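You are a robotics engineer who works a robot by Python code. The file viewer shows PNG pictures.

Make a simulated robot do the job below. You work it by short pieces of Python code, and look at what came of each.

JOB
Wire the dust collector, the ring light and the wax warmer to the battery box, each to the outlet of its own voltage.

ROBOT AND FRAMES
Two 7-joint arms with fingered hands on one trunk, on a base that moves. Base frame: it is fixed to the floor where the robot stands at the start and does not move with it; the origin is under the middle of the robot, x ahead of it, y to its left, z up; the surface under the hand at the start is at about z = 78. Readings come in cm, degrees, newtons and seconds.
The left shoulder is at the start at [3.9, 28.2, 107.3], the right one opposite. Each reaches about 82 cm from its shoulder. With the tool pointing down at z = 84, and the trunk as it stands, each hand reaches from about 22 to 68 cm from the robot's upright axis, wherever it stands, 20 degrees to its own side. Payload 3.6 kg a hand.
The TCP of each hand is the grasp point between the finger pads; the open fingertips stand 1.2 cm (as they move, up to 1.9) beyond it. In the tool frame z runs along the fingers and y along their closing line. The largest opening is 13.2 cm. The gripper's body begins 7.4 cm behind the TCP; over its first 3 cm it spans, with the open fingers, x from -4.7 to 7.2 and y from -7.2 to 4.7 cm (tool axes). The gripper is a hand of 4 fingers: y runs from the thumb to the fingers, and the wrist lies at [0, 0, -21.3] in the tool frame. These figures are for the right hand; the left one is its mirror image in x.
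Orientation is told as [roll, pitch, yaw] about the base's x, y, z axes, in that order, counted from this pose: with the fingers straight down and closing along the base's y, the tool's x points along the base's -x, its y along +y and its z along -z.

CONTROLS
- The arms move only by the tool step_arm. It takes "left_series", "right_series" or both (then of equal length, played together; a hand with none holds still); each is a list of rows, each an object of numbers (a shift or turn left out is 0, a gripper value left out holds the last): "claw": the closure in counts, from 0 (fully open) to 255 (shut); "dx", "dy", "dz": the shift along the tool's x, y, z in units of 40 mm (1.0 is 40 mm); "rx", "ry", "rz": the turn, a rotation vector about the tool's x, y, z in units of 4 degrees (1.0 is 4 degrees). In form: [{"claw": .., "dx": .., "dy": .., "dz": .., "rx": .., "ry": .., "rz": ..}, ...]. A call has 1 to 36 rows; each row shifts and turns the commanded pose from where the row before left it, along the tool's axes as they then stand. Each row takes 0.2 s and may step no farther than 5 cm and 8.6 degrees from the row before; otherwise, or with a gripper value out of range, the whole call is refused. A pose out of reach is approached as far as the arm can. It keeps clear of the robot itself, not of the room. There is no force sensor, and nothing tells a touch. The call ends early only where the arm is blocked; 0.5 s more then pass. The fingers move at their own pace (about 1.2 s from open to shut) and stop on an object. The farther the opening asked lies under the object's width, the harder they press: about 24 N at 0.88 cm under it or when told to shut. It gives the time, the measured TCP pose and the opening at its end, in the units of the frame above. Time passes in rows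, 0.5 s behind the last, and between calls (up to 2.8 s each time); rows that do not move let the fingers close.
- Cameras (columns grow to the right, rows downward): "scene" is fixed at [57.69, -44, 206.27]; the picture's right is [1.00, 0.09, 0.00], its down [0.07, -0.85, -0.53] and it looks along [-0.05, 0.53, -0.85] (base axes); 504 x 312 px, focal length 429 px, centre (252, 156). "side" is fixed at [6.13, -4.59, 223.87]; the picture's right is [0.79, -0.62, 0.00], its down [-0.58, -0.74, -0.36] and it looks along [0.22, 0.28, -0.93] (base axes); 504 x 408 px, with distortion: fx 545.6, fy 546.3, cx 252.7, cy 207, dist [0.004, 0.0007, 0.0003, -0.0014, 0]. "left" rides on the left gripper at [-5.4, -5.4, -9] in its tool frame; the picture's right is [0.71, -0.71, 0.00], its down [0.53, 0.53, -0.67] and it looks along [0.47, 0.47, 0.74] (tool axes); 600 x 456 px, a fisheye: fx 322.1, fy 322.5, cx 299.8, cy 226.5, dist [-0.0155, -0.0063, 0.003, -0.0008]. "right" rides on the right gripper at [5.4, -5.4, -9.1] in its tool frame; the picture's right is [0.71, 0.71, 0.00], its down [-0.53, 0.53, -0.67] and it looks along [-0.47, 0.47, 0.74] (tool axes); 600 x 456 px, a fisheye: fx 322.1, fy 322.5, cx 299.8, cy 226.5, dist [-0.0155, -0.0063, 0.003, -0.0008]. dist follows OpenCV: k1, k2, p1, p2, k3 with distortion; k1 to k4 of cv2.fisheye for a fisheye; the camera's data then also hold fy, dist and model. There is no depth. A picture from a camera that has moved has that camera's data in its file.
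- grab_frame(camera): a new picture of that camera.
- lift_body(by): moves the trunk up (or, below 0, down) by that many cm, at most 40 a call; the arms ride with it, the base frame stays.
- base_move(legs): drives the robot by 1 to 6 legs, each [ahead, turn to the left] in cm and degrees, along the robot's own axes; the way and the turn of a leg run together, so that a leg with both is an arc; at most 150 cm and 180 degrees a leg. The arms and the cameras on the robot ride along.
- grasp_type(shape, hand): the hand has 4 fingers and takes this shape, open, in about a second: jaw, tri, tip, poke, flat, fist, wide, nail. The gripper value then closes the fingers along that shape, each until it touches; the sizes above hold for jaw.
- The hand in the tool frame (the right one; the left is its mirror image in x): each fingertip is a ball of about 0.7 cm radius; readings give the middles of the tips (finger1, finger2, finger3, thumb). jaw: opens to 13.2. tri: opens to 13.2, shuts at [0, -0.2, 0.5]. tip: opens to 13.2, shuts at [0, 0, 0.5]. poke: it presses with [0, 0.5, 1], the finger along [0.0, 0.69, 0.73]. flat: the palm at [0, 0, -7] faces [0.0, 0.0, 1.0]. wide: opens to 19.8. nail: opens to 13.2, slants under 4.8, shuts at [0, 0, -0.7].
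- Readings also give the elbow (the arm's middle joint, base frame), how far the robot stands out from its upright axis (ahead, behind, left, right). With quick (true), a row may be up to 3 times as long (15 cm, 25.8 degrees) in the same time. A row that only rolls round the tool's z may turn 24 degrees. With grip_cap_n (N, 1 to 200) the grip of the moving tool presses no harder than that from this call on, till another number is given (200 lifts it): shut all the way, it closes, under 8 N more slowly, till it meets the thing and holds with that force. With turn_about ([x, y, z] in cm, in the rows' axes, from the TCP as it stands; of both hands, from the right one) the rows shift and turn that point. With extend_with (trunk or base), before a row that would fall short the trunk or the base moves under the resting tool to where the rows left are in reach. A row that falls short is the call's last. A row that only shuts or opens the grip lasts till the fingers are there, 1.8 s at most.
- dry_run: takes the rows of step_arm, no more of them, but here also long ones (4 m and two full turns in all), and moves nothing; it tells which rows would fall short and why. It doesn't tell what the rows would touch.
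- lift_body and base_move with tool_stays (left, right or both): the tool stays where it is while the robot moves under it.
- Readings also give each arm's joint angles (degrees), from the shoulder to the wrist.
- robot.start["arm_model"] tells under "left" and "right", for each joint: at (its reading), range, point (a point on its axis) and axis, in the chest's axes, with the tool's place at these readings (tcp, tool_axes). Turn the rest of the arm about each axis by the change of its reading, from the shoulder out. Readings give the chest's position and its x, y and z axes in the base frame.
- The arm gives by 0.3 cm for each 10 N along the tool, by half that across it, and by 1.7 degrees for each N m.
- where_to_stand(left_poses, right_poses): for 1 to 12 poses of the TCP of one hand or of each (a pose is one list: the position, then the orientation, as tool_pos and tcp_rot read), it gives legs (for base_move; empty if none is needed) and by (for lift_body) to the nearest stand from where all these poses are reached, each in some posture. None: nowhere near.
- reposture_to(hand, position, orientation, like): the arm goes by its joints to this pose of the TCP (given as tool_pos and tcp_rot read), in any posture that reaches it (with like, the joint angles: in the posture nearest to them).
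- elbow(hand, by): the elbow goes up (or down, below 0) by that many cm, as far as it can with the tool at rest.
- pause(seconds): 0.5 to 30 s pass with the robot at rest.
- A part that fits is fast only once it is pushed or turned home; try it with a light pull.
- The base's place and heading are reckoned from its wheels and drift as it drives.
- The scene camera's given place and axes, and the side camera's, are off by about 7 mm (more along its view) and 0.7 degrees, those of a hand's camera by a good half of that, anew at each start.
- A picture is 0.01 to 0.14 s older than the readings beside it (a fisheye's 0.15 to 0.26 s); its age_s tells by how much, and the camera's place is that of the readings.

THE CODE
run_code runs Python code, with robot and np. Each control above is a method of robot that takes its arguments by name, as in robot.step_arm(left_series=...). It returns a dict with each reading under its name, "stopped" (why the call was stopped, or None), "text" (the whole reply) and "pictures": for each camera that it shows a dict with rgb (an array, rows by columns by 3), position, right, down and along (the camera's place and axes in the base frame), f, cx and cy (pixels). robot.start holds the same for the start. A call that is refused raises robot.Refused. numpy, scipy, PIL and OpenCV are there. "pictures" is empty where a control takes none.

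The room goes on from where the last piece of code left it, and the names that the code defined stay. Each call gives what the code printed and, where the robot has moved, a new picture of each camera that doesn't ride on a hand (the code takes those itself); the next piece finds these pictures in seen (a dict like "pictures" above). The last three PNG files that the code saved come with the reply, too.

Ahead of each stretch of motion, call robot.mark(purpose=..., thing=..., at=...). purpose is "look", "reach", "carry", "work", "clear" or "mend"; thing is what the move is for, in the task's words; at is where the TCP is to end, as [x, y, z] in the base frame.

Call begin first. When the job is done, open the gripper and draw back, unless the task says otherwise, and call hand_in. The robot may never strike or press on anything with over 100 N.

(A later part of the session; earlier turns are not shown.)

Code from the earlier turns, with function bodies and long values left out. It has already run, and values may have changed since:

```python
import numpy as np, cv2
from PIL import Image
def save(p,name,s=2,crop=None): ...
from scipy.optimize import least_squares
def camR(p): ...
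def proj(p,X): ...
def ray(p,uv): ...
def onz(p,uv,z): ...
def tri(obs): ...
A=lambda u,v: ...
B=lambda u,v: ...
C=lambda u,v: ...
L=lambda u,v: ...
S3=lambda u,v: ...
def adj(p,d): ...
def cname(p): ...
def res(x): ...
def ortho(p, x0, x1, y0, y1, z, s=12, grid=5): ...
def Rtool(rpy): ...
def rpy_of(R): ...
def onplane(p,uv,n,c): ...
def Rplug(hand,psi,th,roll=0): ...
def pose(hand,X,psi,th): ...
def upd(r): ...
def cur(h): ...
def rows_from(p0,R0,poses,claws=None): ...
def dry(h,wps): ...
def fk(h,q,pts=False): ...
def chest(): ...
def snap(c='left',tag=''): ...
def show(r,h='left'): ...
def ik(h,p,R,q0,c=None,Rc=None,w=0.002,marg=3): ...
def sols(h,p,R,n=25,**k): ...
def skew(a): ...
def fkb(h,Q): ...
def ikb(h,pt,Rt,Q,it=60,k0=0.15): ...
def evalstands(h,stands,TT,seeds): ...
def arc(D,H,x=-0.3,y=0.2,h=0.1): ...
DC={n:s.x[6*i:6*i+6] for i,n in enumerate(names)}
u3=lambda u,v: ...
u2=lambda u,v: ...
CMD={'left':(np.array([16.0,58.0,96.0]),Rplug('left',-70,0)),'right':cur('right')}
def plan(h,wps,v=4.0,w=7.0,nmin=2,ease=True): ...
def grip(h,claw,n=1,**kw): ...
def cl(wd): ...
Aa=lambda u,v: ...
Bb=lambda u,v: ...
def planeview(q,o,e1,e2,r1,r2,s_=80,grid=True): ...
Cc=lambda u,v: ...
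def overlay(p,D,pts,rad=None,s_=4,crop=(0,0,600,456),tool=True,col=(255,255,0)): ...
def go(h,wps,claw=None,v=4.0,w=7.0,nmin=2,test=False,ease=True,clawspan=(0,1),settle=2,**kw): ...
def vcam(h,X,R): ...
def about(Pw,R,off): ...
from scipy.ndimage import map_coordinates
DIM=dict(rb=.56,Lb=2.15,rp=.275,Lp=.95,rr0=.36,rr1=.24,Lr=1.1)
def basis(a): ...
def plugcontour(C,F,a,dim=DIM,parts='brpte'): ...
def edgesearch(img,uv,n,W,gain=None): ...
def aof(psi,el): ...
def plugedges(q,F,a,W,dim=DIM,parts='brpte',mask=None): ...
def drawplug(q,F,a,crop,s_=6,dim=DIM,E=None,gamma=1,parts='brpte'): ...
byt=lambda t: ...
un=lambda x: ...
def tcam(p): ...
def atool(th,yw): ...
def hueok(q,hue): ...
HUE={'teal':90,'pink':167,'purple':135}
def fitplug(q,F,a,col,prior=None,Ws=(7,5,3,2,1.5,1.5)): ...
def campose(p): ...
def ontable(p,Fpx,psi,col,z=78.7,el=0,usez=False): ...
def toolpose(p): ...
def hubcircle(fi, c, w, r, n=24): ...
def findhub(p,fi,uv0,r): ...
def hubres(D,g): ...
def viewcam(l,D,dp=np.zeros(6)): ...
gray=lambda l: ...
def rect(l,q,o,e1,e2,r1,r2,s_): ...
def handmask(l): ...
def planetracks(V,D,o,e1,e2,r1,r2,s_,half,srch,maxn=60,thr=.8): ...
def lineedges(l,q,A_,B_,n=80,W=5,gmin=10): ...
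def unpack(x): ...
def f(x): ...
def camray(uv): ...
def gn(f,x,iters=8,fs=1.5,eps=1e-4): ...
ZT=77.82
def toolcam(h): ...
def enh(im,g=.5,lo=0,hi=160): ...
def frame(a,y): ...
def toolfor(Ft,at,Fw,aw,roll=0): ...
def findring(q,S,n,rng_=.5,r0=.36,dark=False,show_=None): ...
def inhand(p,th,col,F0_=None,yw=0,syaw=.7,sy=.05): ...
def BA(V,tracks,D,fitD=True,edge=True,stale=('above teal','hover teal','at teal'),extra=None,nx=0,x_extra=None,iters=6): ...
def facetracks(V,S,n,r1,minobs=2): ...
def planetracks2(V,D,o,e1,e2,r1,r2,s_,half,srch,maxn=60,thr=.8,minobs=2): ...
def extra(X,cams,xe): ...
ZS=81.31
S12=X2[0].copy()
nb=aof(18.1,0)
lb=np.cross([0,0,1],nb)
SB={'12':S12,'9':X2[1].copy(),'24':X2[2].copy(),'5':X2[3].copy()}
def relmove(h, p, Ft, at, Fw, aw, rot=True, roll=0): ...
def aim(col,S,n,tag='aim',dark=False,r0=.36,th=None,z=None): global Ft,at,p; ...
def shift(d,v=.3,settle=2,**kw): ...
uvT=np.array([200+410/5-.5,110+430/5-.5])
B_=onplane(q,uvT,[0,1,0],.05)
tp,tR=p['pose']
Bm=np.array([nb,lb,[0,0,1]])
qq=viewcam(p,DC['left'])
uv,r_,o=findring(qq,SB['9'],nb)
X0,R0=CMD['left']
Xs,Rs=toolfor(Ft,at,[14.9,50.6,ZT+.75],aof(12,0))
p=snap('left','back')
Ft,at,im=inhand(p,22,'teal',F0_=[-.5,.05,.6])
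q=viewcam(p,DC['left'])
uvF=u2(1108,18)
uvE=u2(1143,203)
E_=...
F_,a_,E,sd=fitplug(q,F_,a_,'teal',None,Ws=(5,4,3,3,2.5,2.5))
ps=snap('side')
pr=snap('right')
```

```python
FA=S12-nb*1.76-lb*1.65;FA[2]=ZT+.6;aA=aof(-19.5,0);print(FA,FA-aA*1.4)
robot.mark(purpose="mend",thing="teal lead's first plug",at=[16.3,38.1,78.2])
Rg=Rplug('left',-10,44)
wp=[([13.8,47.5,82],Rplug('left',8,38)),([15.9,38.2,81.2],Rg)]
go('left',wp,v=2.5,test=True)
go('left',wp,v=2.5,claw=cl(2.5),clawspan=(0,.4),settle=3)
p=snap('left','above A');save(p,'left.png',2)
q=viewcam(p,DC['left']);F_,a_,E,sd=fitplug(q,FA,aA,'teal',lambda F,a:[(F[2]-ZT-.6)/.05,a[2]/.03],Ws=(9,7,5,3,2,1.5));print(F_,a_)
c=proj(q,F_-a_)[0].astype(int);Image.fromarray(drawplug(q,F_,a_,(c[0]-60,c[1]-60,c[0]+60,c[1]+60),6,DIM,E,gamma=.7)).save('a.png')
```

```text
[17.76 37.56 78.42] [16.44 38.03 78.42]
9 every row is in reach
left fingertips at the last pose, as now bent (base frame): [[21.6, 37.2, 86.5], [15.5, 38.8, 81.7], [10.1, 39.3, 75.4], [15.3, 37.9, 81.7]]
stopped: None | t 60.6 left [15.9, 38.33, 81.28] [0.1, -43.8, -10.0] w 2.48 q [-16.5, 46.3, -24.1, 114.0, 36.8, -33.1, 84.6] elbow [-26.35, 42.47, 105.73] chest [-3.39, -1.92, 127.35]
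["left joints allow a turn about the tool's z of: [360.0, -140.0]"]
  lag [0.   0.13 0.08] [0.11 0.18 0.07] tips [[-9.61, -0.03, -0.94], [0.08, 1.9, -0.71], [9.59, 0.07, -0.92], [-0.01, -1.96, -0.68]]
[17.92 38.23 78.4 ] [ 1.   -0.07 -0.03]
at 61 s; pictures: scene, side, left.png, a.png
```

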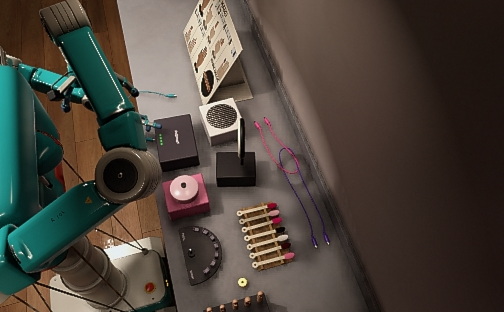

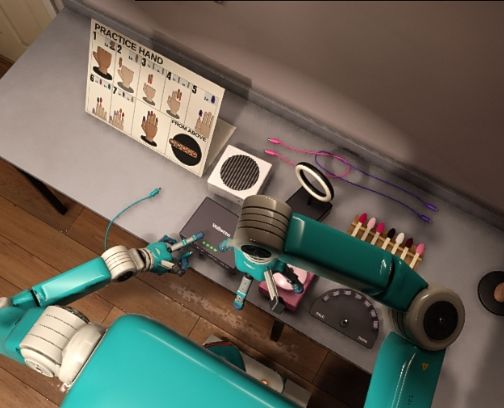

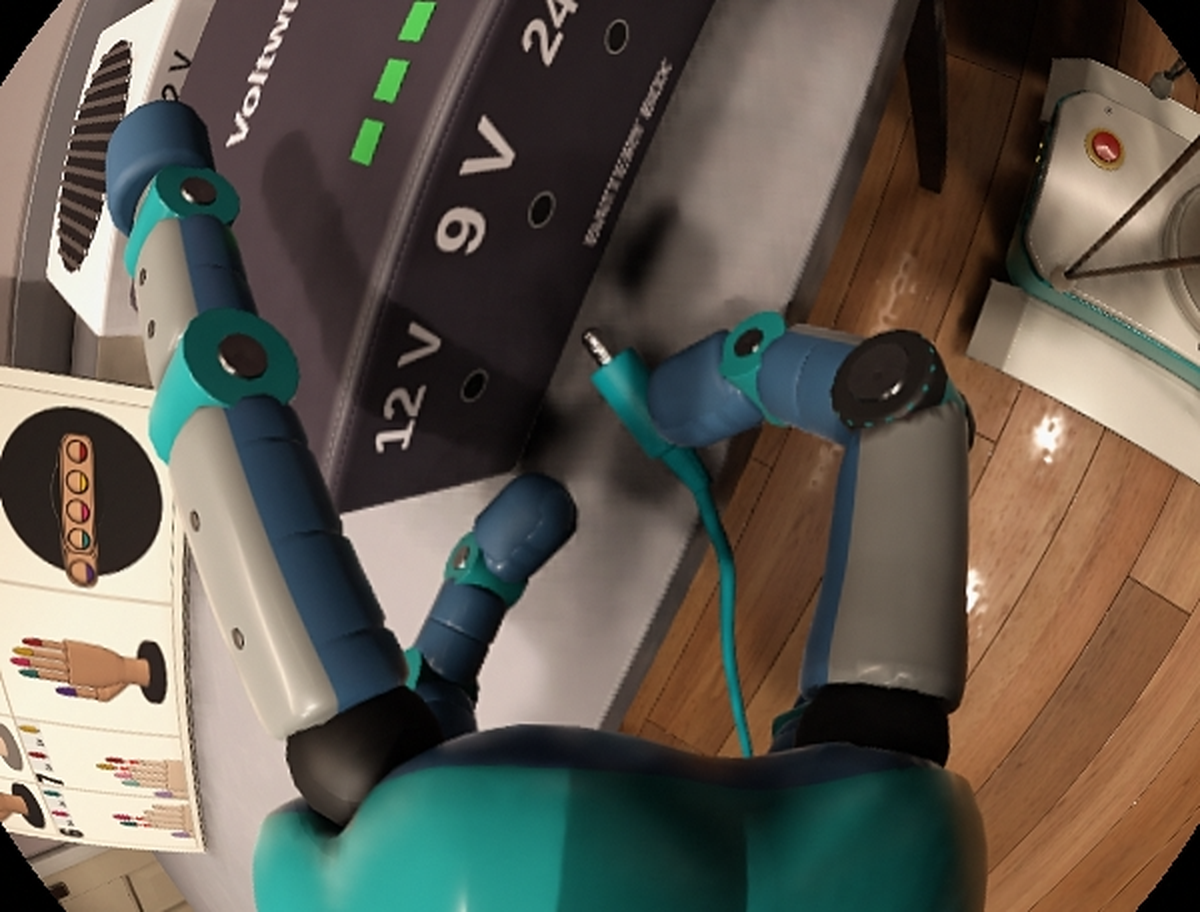

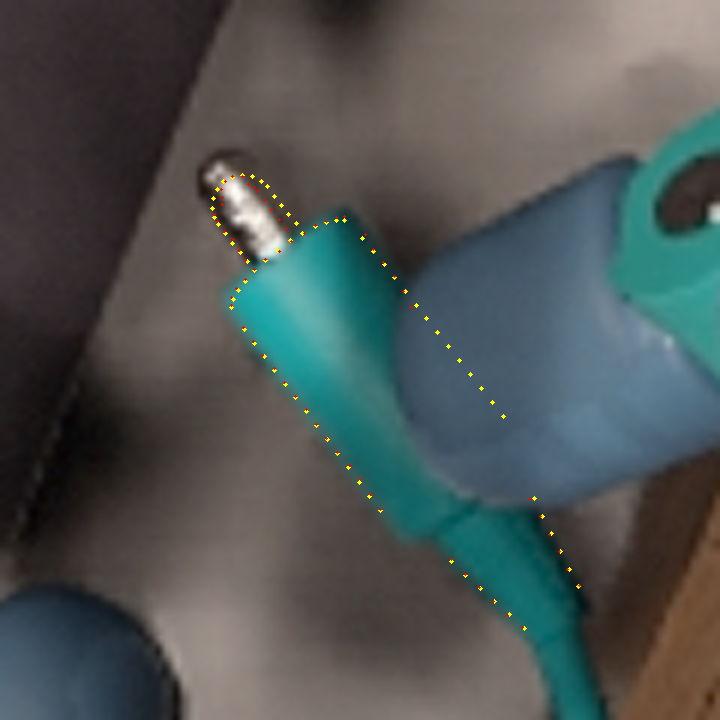

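```python
q0=viewcam(byt('back'),DC['left']);q1=q
cc=lambda u,v:np.array([c[0]-60+u/6-.5,c[1]-60+v/6-.5])
Fj,e1_=tri([(q0,np.array([490+450/7-.5,62/7-.5])),(q1,cc(285,258))]);Ej,e2_=tri([(q0,np.array([490+575/7-.5,712/7-.5])),(q1,cc(557,625))])
print(Fj,e1_,Ej,e2_,np.linalg.norm(Fj-Ej));a_=(Fj-Ej)/np.linalg.norm(Fj-Ej);print(a_)
F_,a_,E,sd=fitplug(q1,Fj,a_,'teal',None,Ws=(3,2,1.5));print(F_,a_)
Image.fromarray(drawplug(q1,F_,a_,(c[0]-60,c[1]-60,c[0]+60,c[1]+60),6,DIM,E,gamma=.7)).save('a.png')
ims=[]
for k in['12','9','24']:
    uv,r_,o=findring(q1,SB[k],nb);ims.append(o);print(k,Bm@(onz(q1,uv,ZS)-SB[k]),Bm@(onplane(q1,uv,nb,nb@S12)-SB[k]),r_)
save(enh(p['rgb'],.5,0,120),'b.png',14,(215,75,295,215))
```

```text
[17.7  37.95 79.11] [[-0.4, -1.4], [0.7, 1.0]] [14.34 38.65 78.22] [[-0.4, -2.3], [0.9, 1.7]] 3.5445113775627677
[ 0.95 -0.2   0.25]
[18.   38.21 78.45] [ 0.98 -0.13  0.13]
12 [0.14 0.09 0.  ] [-0.    0.01  0.19] 0.3482675919289905
9 [0.14 0.03 0.01] [0.   0.02 0.19] 0.35465557530885466
24 [0.13 0.   0.01] [-0.01  0.06  0.19] 0.35294852377788644
at 61 s; pictures: a.png, b.png
```

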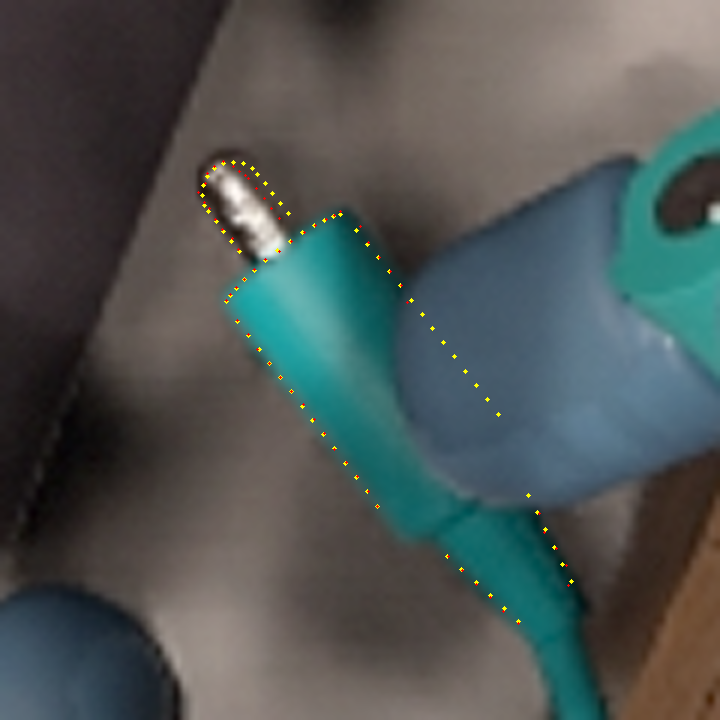

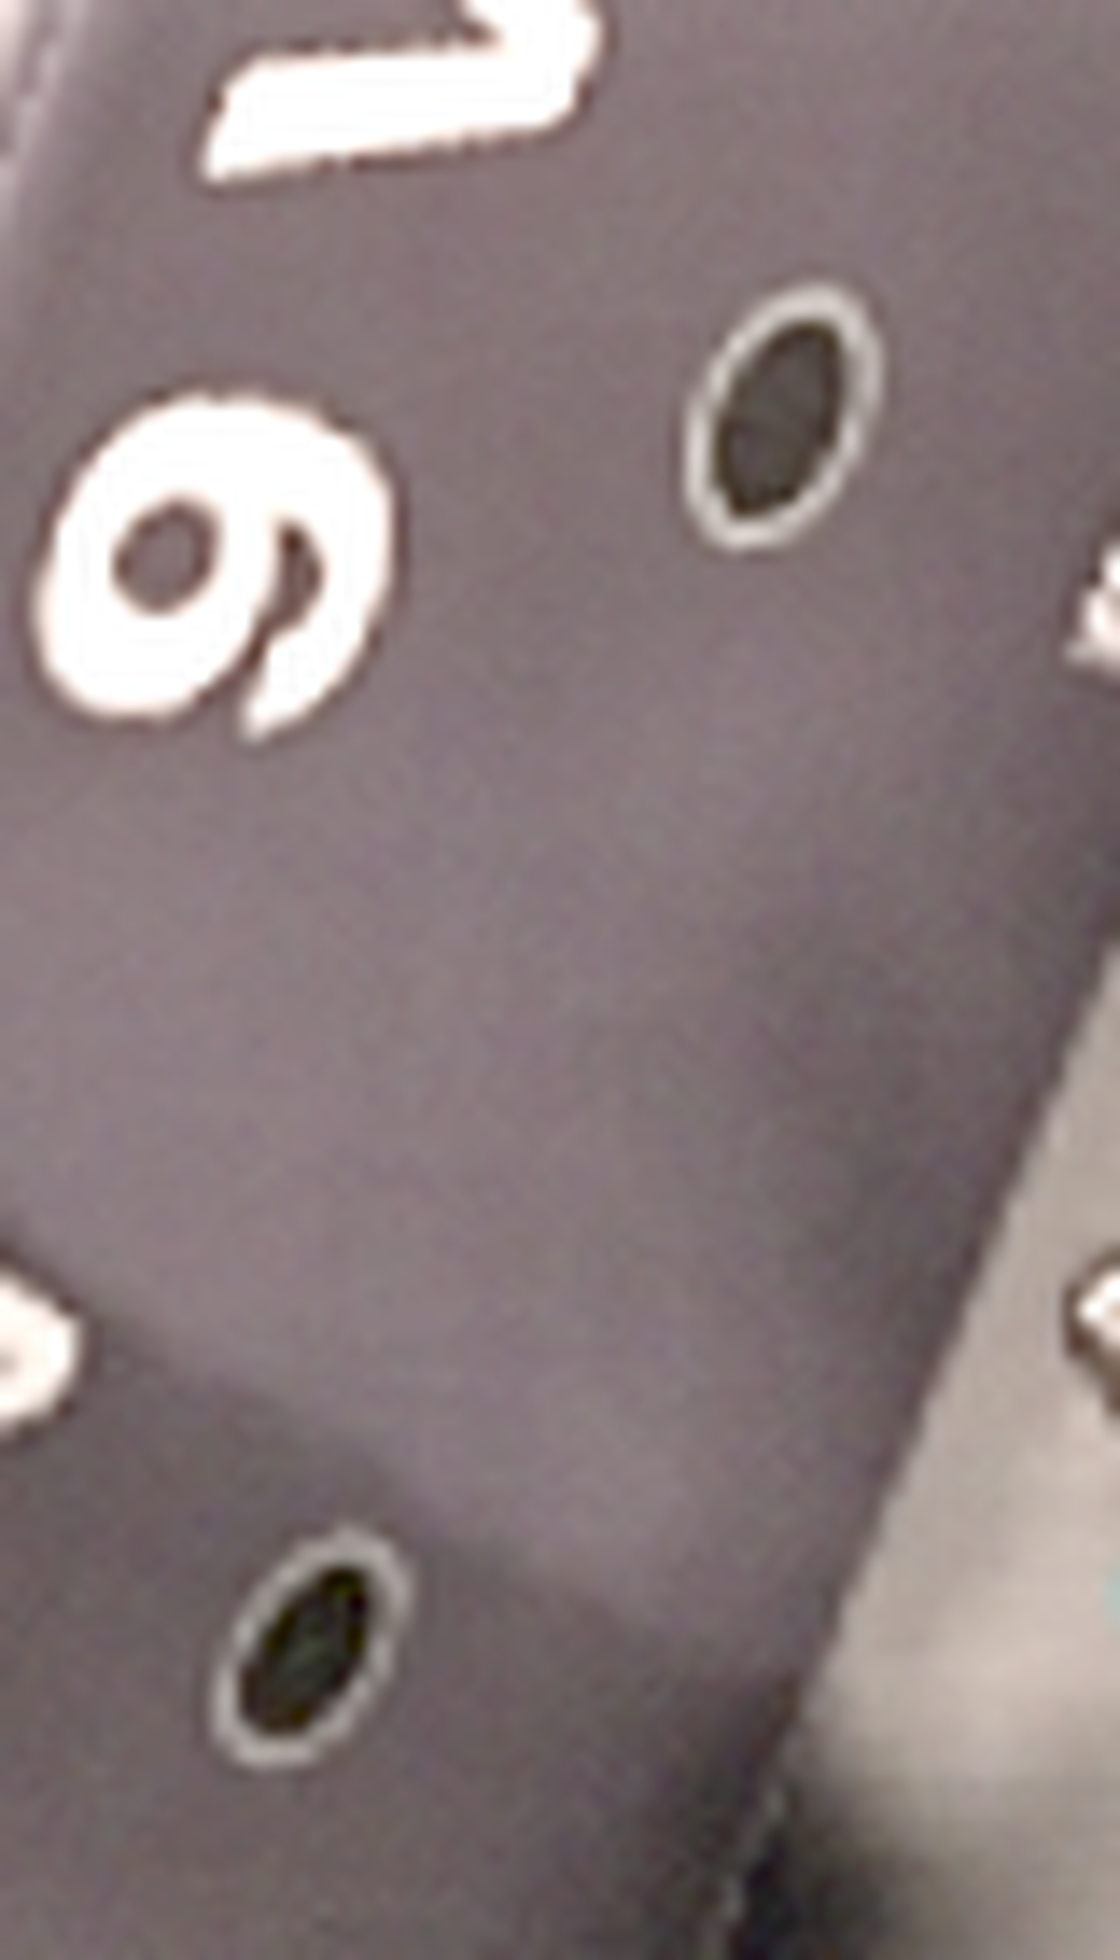

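```python
FA=Fj.copy();aA=(Fj-Ej)/np.linalg.norm(Fj-Ej);Rg=Rplug('left',-11,53)
Pm=FA-aA*1.5;Xg=Pm-Rg@np.array([0,0,-.35]);print(Pm,Xg)
go('left',[(Xg+[0,-.1,1.2],Rg),(Xg+[0,-.1,0],Rg)],v=.8,w=5)
p=snap('left','at A');print(toolpose(p)[0]-CMD['left'][0])
q=tcam(p);tp,tR=toolpose(p);F_,a_,E,sd=fitplug(q,tR.T@(FA-tp),tR.T@aA,'teal',None,Ws=(9,7,5,3,2,1.5,1.5));print(F_,np.degrees(np.arctan2(a_[2],-a_[0])),np.degrees(a_[1]),'z at x=0',F_[2]-a_[2]*F_[0]/a_[0],tp+tR@F_,tR@a_)
Image.fromarray(drawplug(q,F_,a_,(225,140,385,300),6,DIM,E,gamma=.7)).save('a.png');save(p,'left.png',2)
```

```text
[16.28 38.25 78.74] [16.55 38.19 78.53]
stopped: None | t 62.0 left [16.77, 38.21, 78.57] [-0.1, -52.9, -11.2] w 2.48 q [-13.9, 47.8, -32.0, 103.7, 44.2, -13.0, 76.9] elbow [-25.03, 43.36, 105.57] chest [-3.38, -1.92, 127.35]
["left joints allow a turn about the tool's z of: [360.0, -160.0]"]
  lag [0.22 0.12 0.04] [-0.04  0.11 -0.28] tips [[-9.61, -0.03, -0.94], [0.08, 1.9, -0.71], [9.59, 0.07, -0.92], [-0.01, -1.96, -0.68]]
[ 0.14  0.02 -0.  ]
[-1.03  0.05  1.06] 44.2291775955302 2.254842633906352 z at x=0 0.048215279720565274 [18.15 37.88 78.71] [ 0.98 -0.15  0.15]
at 62 s; pictures: scene, side, a.png, left.png
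```

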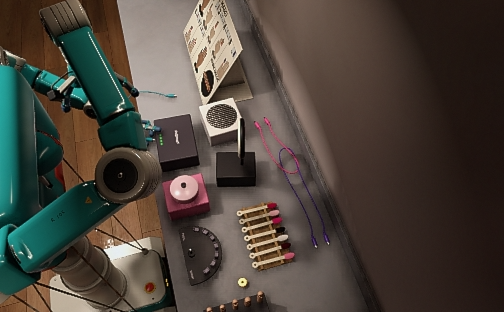

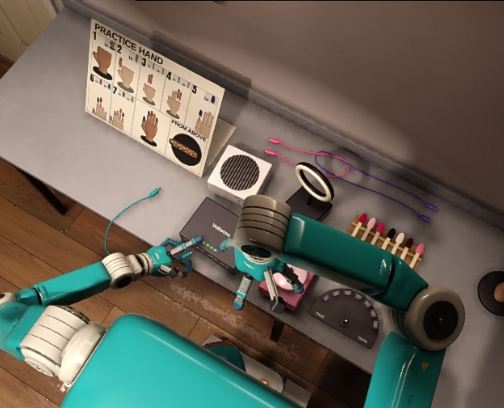

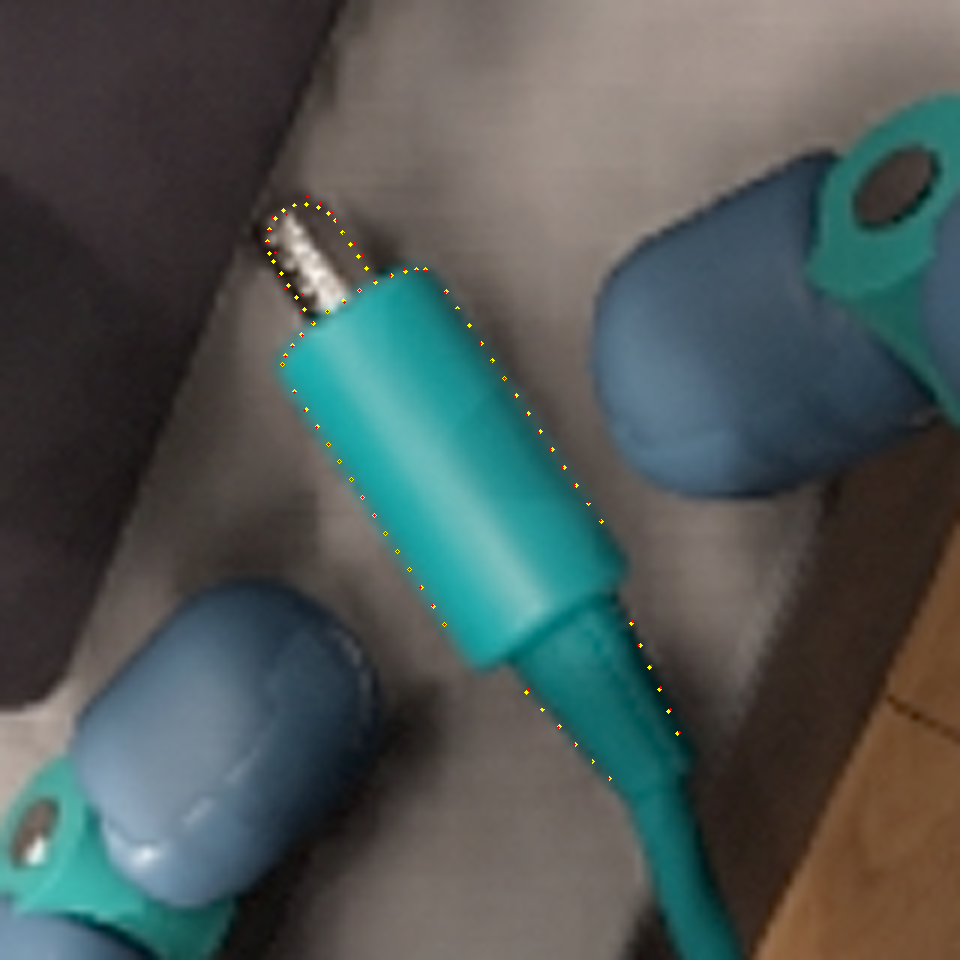

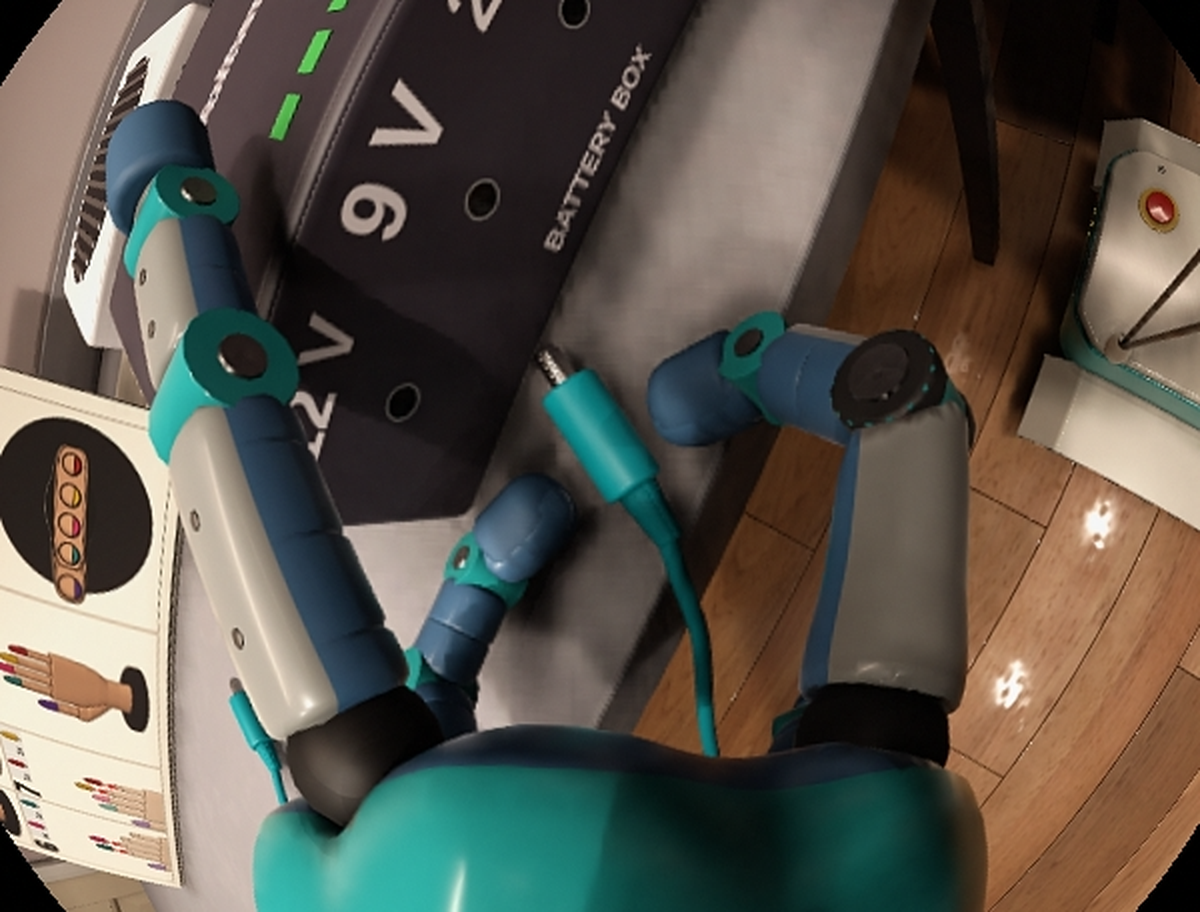

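```python
shift([0.03,0.03,-.3],v=.4,settle=0)
grip('left',255,n=2,grip_cap_n=8)
p=snap('left','A 8N');Ft,at,im0=inhand(p,44,'teal',F0_=[-1.15,0,.7])
grip('left',255,n=5,grip_cap_n=18)
p=snap('left','A 18N');Ft,at,im1=inhand(p,44,'teal',F0_=Ft);Image.fromarray(np.hstack([im0,im1])).save('a.png');save(p,'left.png',2)
```

```text
stopped: None | t 62.6 left [16.75, 38.22, 78.27] [0.0, -52.8, -11.1] w 2.49 q [-13.6, 48.0, -32.4, 103.1, 44.5, -12.4, 76.8] elbow [-24.93, 43.25, 105.76] chest [-3.39, -1.92, 127.35]
["left joints allow a turn about the tool's z of: [360.0, -160.0]"]
  lag [0.17 0.1  0.04] [ 0.04  0.2  -0.1 ] tips [[-9.61, -0.03, -0.94], [0.08, 1.9, -0.71], [9.59, 0.07, -0.92], [-0.01, -1.96, -0.68]]
stopped: None | t 63.5 left [16.7, 38.22, 78.3] [0.1, -52.8, -11.4] w 0.71 q [-13.6, 48.1, -32.4, 103.2, 44.5, -12.4, 76.8] elbow [-25.28, 43.29, 105.58] chest [-3.41, -1.93, 127.35]
["left joints allow a turn about the tool's z of: [360.0, -160.0]"]
[[-9.61, -0.03, -0.94], [-0.03, 1.12, -0.59], [9.59, 0.07, -0.92], [-0.06, -1.14, -0.65]]
A 8N F [-1.52  0.01  0.4 ] pitch 31.1 yaw 0.1 ahead 1.67 offset [-0.1   0.01 -0.16] depth -0.19
stopped: None | t 65.0 left [16.74, 38.2, 78.31] [0.0, -53.0, -11.3] w 0.86 q [-13.6, 48.1, -32.5, 103.1, 44.6, -12.1, 76.8] elbow [-25.28, 43.29, 105.58] chest [-3.4, -1.93, 127.35]
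["left joints allow a turn about the tool's z of: [360.0, -160.0]"]
[[-8.79, -0.11, -0.24], [-0.01, 0.95, -0.69], [7.91, -0.05, 0.35], [0.03, -1.04, -0.81]]
code32:26: RuntimeWarning: invalid value encountered in sqrt
  return F,a,E,np.sqrt(np.diag(cov))
A 18N F [-0.54 -0.04  0.13] pitch 29.9 yaw -0.0 ahead 0.69 offset [0.05 0.   0.09] depth 0.10
at 65 s; pictures: scene, side, a.png, left.png
```

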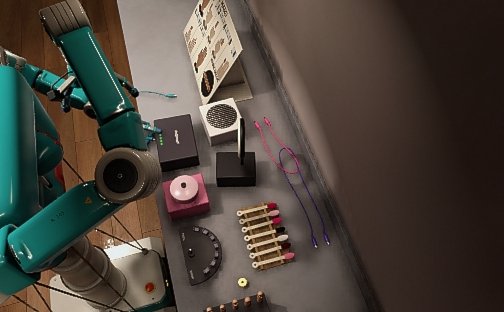

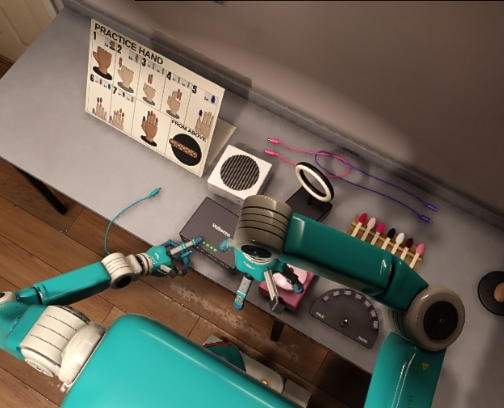

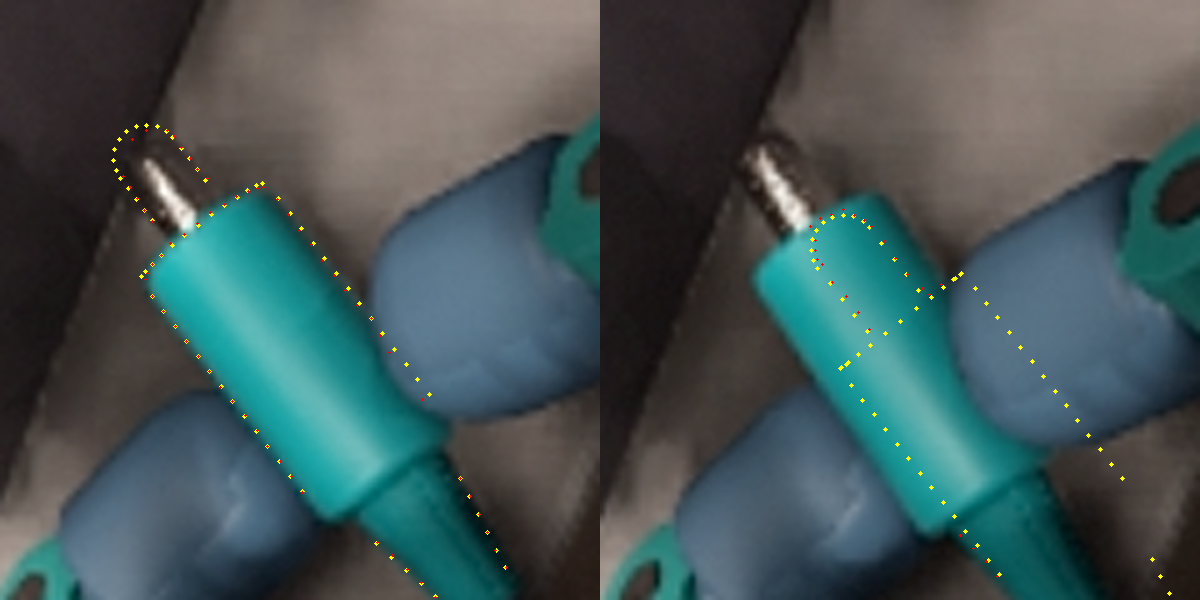

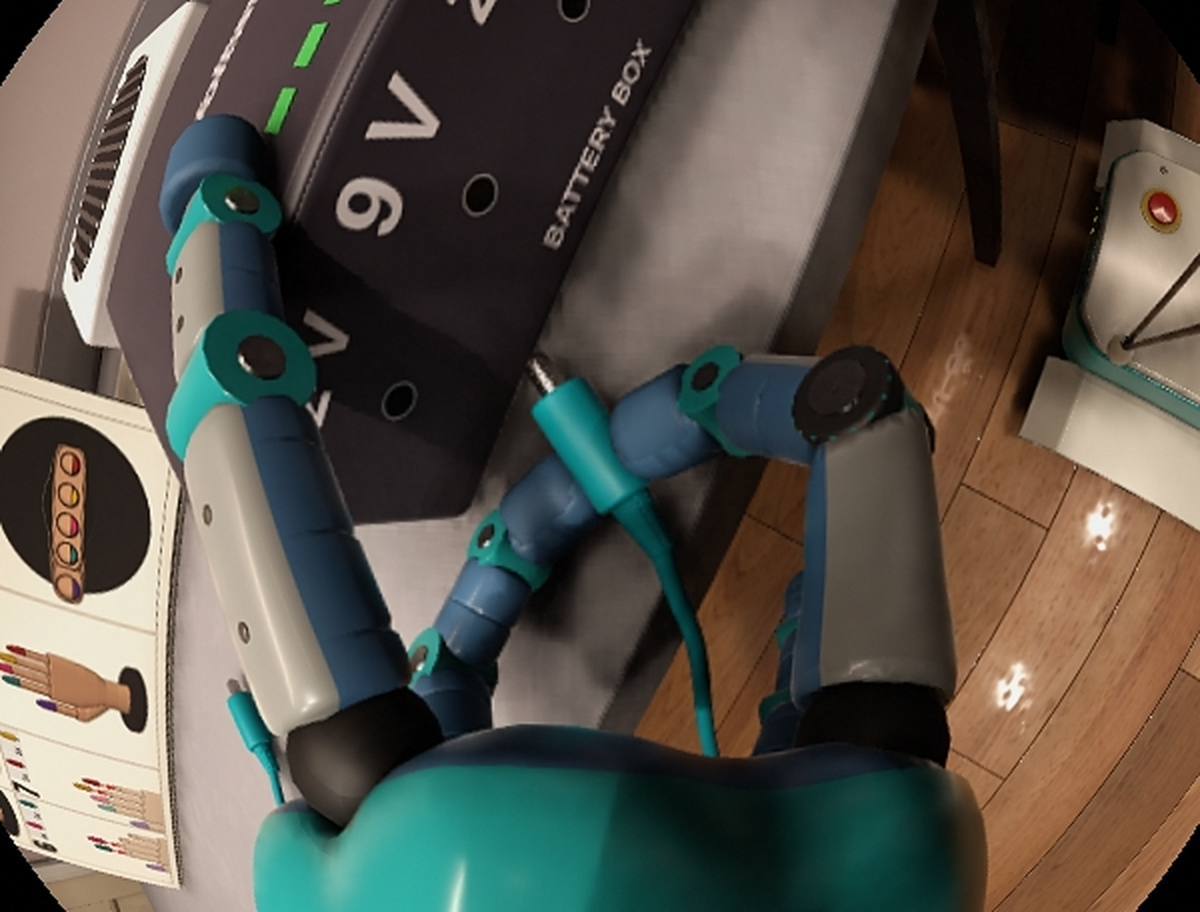

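```python
def plugcontour(C,F,a,dim=DIM,parts='brpte',front=None):
    a=a/np.linalg.norm(a);d=C-F;da=d@a;e1=d-da*a;dp=np.linalg.norm(e1);e1/=dp;e2=np.cross(a,e1)
    if front is None: front=da>0
    P=[];Q=[];Lb=[]
    def side(s0,s1,r0,r1,n,lab):
        k=(r1-r0)/(s1-s0)
        for sg in(1,-1):
            for out,ds in((P,0),(Q,.02)):
                s=np.linspace(s0,s1,n)+ds;r=r0+k*(s-s0);c=np.clip((r+k*(da-s))/dp,-1,1)
                out.extend(F+s[:,None]*a+r[:,None]*(c[:,None]*e1+sg*np.sqrt(1-c*c)[:,None]*e2))
            Lb.extend([lab+('+' if sg>0 else '-')]*n)
    def rim(s,r,angs,lab):
        for out,dt in((P,0),(Q,.03)):
            t=np.radians(angs)+dt;out.extend(F+a*s+r*(np.cos(t)[:,None]*e1+np.sin(t)[:,None]*e2))
        Lb.extend([lab]*len(angs))
    rb,L,rp,Lp=dim['rb'],dim['Lb'],dim['rp'],dim['Lp']
    if 'b' in parts: side(-L+.25,-.15,rb,rb,14,'b')
    if 'r' in parts: rim(0,rb,np.r_[np.linspace(-60,60,11),100,115,-100,-115] if front else np.linspace(-65,65,13),'r')
    if 'p' in parts: side(.3,Lp-rp,rp,rp,4,'p')
    if 't' in parts:
        B=F+a*(Lp-rp);v=C-B;D=np.linalg.norm(v);v/=D;u1=a-(a@v)*v;u1/=np.linalg.norm(u1);u2_=np.cross(v,u1)
        for out,dt in((P,0),(Q,.03)):
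            t=np.radians(np.linspace(-75,75,7))+dt;out.extend(B+rp*(rp/D*v+np.sqrt(1-(rp/D)**2)*(np.cos(t)[:,None]*u1+np.sin(t)[:,None]*u2_)))
        Lb.extend(['t']*7)
    if 'e' in parts: side(-L-dim['Lr']+.15,-L-.35,dim['rr1'],dim['rr0']-.03,6,'e')
    return np.array(P),np.array(Q),np.array(Lb)
def fitplug(q,F,a,col,prior=None,Ws=(5,4,3,2,1.5,1.5),srch=16,wp=.3):
    a,e1,e2=basis(a);a0=a;M=hueok(q,HUE[col]);C=q['position'];img=np.sqrt(q['rgb'].astype(float))*16
    def geo(F,a,parts,front=None):
        P,Q,Lb=plugcontour(C,F,a,DIM,parts,front);uv=proj(q,P);t=proj(q,Q)-uv;t/=np.linalg.norm(t,axis=1)[:,None];n=np.stack([-t[:,1],t[:,0]],1)
        s_=(P-F)@a;ax=proj(q,F+(np.minimum(s_,DIM['Lp']-.3)-(Lb=='r')*.8)[:,None]*a);n*=np.sign(((ax-uv)*n).sum(1))[:,None]
        return P,Lb,uv,n
    mc=lambda u:map_coordinates(M,[u[...,1],u[...,0]],order=1)
    if srch:
        P,Lb,uv,n=geo(F,a,'bre',False);g=np.stack(np.meshgrid(*[np.arange(-srch,srch+1.)]*2),-1).reshape(-1,1,2)
        sc=((mc(uv+g+3*n)-mc(uv+g-3*n))*np.where(Lb=='r',2,1)).sum(1)-.002*(g[:,0]**2).sum(1);d=g[sc.argmax(),0]
        F=C+ray(q,proj(q,F)[0]+d)*np.linalg.norm(F-C)
    x=np.r_[F,0,0];un=lambda x:(x[:3],(a0+x[3]*e1+x[4]*e2)/np.linalg.norm(a0+x[3]*e1+x[4]*e2))
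    for it,W in enumerate(Ws):
        F,a=un(x);parts='bre' if W>2 else 'brpte';front=(C-F)@a>0
        P,Lb,uv,n=geo(F,a,parts,front);o,g=edgesearch(img,uv,n,W);e=uv+o[:,None]*n
        w=np.clip(g/20,0,1)*np.where(np.isin(Lb,['p+','p-','t']),wp,mc(e+2.5*n)*np.where((Lb=='r')&front,1,1-.9*mc(e-2.5*n)));E=[e,n,w];x_=x.copy()
        def f(x):
            F,a=un(x);P2,_,_=plugcontour(C,F,a,DIM,parts,front)
            return np.r_[((proj(q,P2)-e)*n).sum(1)*w,prior(F,a) if prior else [],(x-x_)*np.array([1,1,1,2,2])*(1.5 if W>2 else .5)]
        s=least_squares(f,x,loss='soft_l1',f_scale=.4);x=s.x
    F,a=un(x);return F,a,E,np.zeros(5)
for t in ['A 8N','A 18N']:
    Ft,at,im=inhand(byt(t),38,'teal',F0_=[-1.3,0,.55])
Image.fromarray(im).save('a.png')
```

```text
A 8N F [-1.54  0.01  0.39] pitch 30.7 yaw 0.1 ahead 1.67 offset [-0.1   0.01 -0.16] depth -0.19
A 18N F [-1.41 -0.03  0.39] pitch 37.5 yaw 0.0 ahead 1.54 offset [-0.19  0.01 -0.25] depth -0.31
at 65 s; pictures: a.png
```

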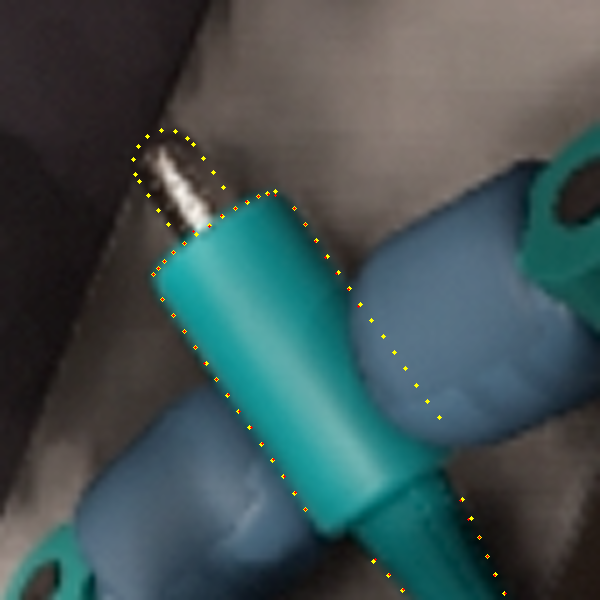

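```python
X1,R1=toolfor(Ft,at,S12-nb*(DIM['Lp']+1.5),nb);X0,R0=CMD['left'];print(X1,rpy_of(R1))
robot.mark(purpose="carry",thing="teal lead's first plug to the 12 V outlet",at=list(X1+nb*2.5))
go('left',[(X0+[-.4,0,1.6],R0),(X1,R1)],v=1.0,w=5,settle=3)
Sz=aim('teal',S12,nb,'pre12b')
```

```text
[15.29 38.52 80.76] [  0.   -37.51  18.06]
stopped: None | t 67.8 left [15.2, 38.47, 80.95] [0.2, -37.7, 17.9] w 0.77 q [-23.7, 16.3, -10.9, 119.9, 7.1, -56.1, 97.3] elbow [-25.41, 27.78, 98.82] chest [-3.41, -1.95, 127.35]
["left joints allow a turn about the tool's z of: [360.0, -60.0]"]
  lag [-0.09 -0.05  0.19] [ 0.21 -0.13 -0.04] tips [[-7.88, 0.02, 0.21], [-0.01, 0.95, -0.69], [7.46, 0.02, 0.4], [0.03, -1.04, -0.81]]
pre12b F [-1.43 -0.03  0.38] pitch 36.8 yaw 0.0 ahead 1.56 offset [-0.19  0.01 -0.25] depth -0.31
 socket by height [0.04 0.01 0.  ] by plane [-0.   -0.04  0.09] r 0.34
 ball-S (along,left,up) [-1.84 -0.01  0.22]  vs seen [-1.88 -0.02  0.22] heading err -0.1 el 0.9
at 68 s; pictures: scene, side, a.png
```

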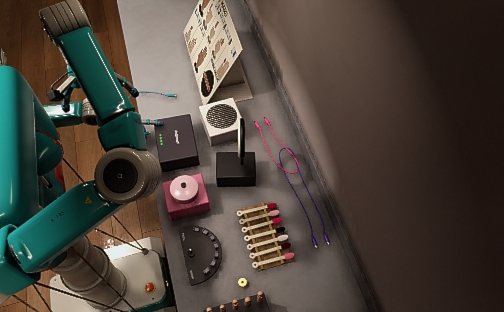

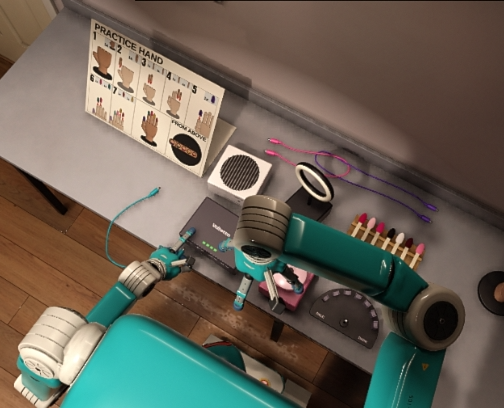

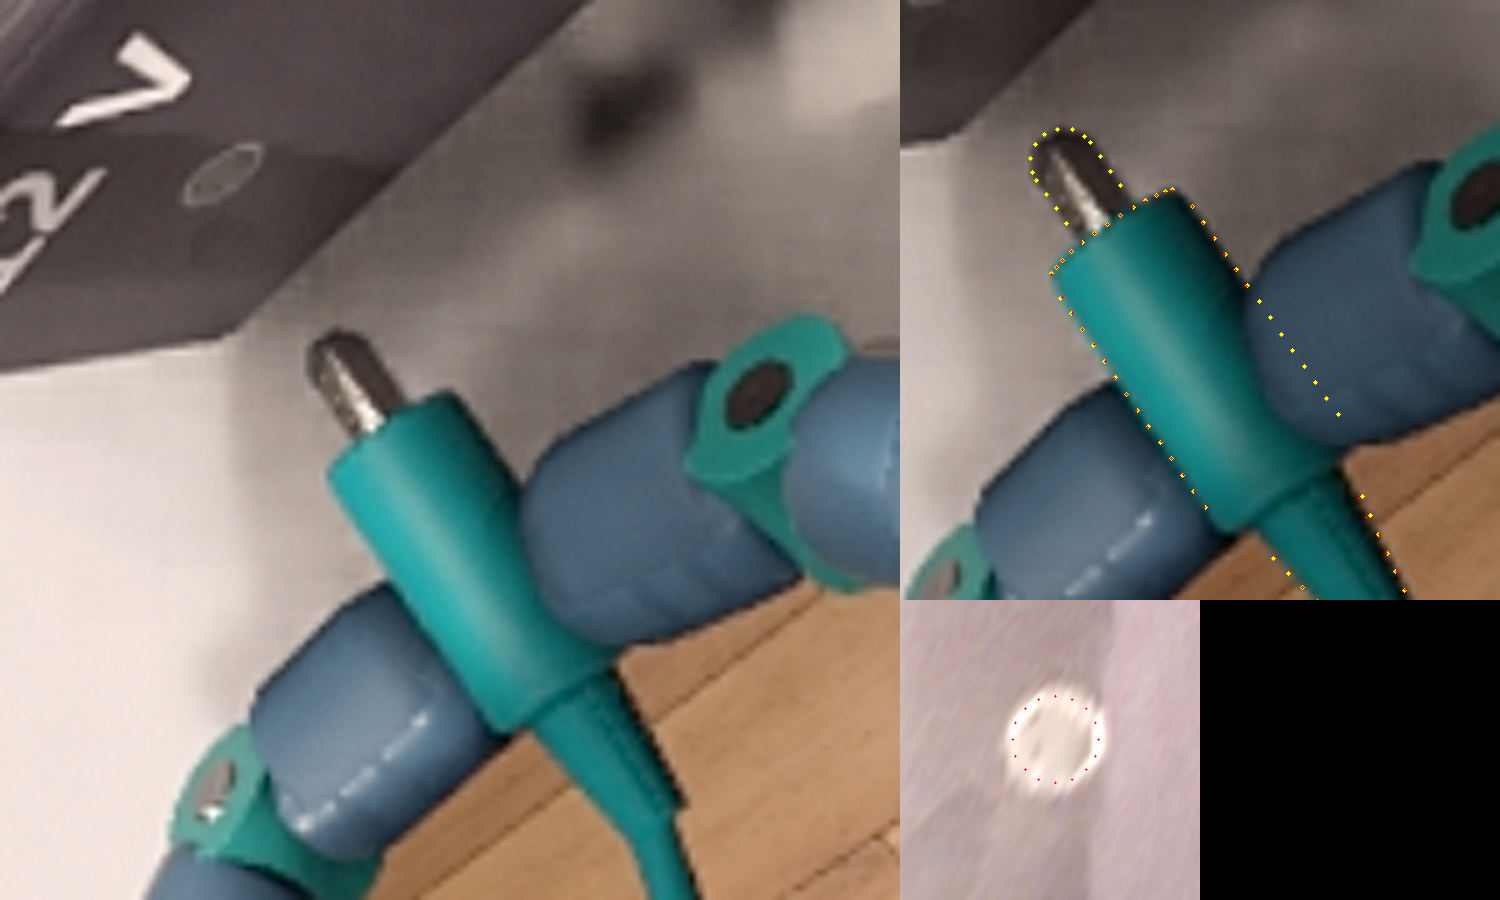

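```python
def locrings(p,keys,show_=False):
    q=viewcam(p,DC['left']);obs=[]
    for k in keys:
        uv0=proj(q,SB[k])[0]
        if not(12<uv0[0]<588 and 10<uv0[1]<440) or handmask(p)[int(uv0[1]),int(uv0[0])]: continue
        uv,r_,o=findring(q,SB[k],nb);obs.append((k,uv))
    s=least_squares(lambda t:np.concatenate([proj(q,SB[k]+t)[0]-uv for k,uv in obs]+[t*.5]),np.zeros(3))
    print(p['tag'],[k for k,_ in obs],'offset',Bm@s.x,'res',np.abs(s.fun[:-3]).max());return s.x
for t in ['bat view','pre12','aim','above A','at A','A 18N','pre12b']: tt=locrings(byt(t),['12','9','24','5'])
tp,tR=p['pose'];print(Bm@(tp+tR@(Ft+at*.71)-S12-tt))
```

```text
bat view ['12', '9', '24', '5'] offset [ 0.   -0.03 -0.06] res 0.1878315349453601
pre12 ['12', '9'] offset [-0.01 -0.01  0.02] res 0.03336939577286557
aim ['12', '9', '24'] offset [ 0.05 -0.01  0.09] res 0.12639642014477204
above A ['12', '9', '24'] offset [0.05 0.04 0.13] res 0.19976251311770454
at A ['12', '9'] offset [ 0.2  -0.21  0.07] res 0.051413666182043016
A 18N ['12', '9'] offset [ 0.04 -0.26  0.08] res 0.023709646048075683
pre12b ['12', '9'] offset [ 0.02 -0.01  0.05] res 0.04712829629636417
[-1.85  0.    0.17]
at 68 s; pictures: none, as the robot has not moved
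```

```python
shift(nb*1.3+[0,0,-.17],v=.6,settle=3)
def aimb(col,key,tag):
    global p,Ft,at
    p=snap('left',tag);tt=locrings(p,[k for k in SB if k not in USED]);tp,tR=p['pose']
    Ft,at,im=inhand(p,np.degrees(np.arctan2(at[2],-at[0])),col,F0_=Ft);aw=tR@at
    e=Bm@(tp+tR@(Ft+at*.71)-SB[key]-tt);print(' ball-S',e,'F-S',Bm@(tp+tR@Ft-SB[key]-tt),'heading err %.1f el %.1f'%(np.degrees(np.arcsin(aw@lb)),np.degrees(np.arcsin(aw[2]))))
    big=cv2.resize(enh(p['rgb'][110:290,200:380],.7,0,220),None,fx=5,fy=5,interpolation=cv2.INTER_CUBIC);side=np.zeros((900,600,3),np.uint8);side[:600]=im
    Image.fromarray(np.hstack([big,side])).save('a.png');return e
USED=[]
e=aimb('teal','12','aim2')
```

```text
stopped: None | t 69.3 left [16.37, 39.06, 80.71] [0.1, -37.8, 18.1] w 0.77 q [-21.5, 16.5, -11.1, 118.1, 7.2, -56.1, 98.2] elbow [-24.43, 28.38, 98.63] chest [-3.44, -1.95, 127.36]
["left joints allow a turn about the tool's z of: [360.0, -60.0]"]
  lag [-0.15  0.13  0.12] [ 0.17 -0.25  0.1 ] tips [[-8.01, -0.01, 0.27], [-0.01, 0.95, -0.69], [7.46, 0.02, 0.4], [0.03, -1.04, -0.81]]
aim2 ['12', '9', '24'] offset [-0.02  0.09  0.02] res 0.1119988351767347
aim2 F [-1.44 -0.03  0.38] pitch 36.7 yaw 0.0 ahead 1.56 offset [-0.19  0.01 -0.25] depth -0.31
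 ball-S [-0.59  0.09  0.04] F-S [-1.3   0.09  0.02] heading err 0.1 el 1.2
at 69 s; pictures: scene, side, a.png
```

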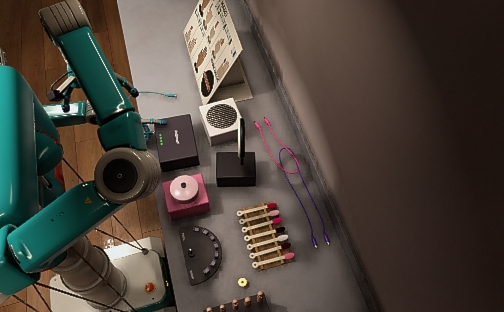

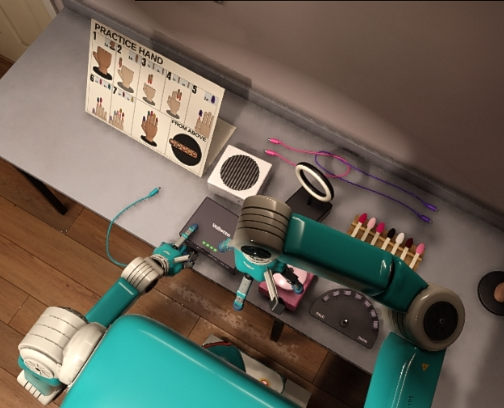

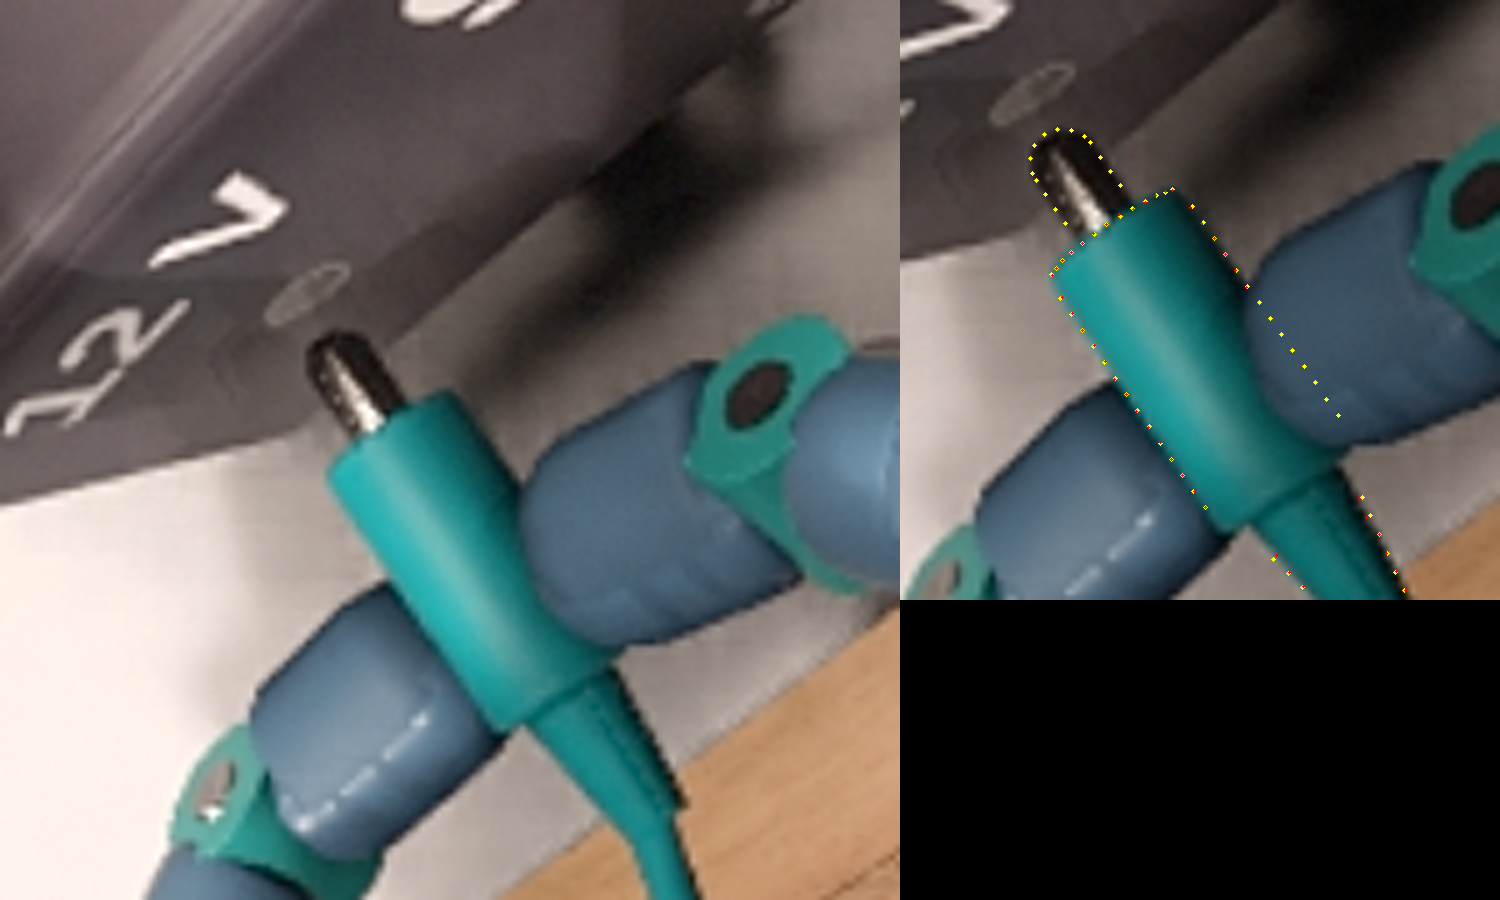

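```python
robot.mark(purpose="work",thing="teal plug into the 12 V outlet",at=list(CMD['left'][0]+nb*1.35))
X0,R0=CMD['left'];X1=X0-lb*.08+[0,0,-.03]
go('left',[(X1+nb*.25,R0),(X1+nb*.75,R0)],v=.25,ease=False)
USED=['12'];e=aimb('teal','12','push1')
```

```text
stopped: None | t 70.6 left [16.98, 39.04, 80.67] [0.1, -37.8, 18.1] w 0.78 q [-20.5, 16.1, -11.1, 117.3, 7.0, -56.4, 98.2] elbow [-23.81, 28.72, 98.07] chest [-3.52, -1.93, 127.25]
["left joints allow a turn about the tool's z of: [360.0, -60.0]"]
  lag [-0.28 -0.04  0.11] [ 0.17 -0.25  0.1 ] tips [[-8.01, -0.01, 0.27], [0.01, 1.04, -0.79], [7.46, 0.02, 0.4], [0.03, -1.04, -0.81]]
push1 ['9', '24'] offset [-0.02  0.01  0.03] res 0.026786679861260154
push1 F [-1.44  0.01  0.32] pitch 33.7 yaw -0.0 ahead 1.54 offset [-0.16  0.01 -0.24] depth -0.28
 ball-S [-0.08 -0.01  0.05] F-S [-0.78 -0.01 -0.01] heading err 0.1 el 4.2
at 71 s; pictures: scene, side, a.png
```

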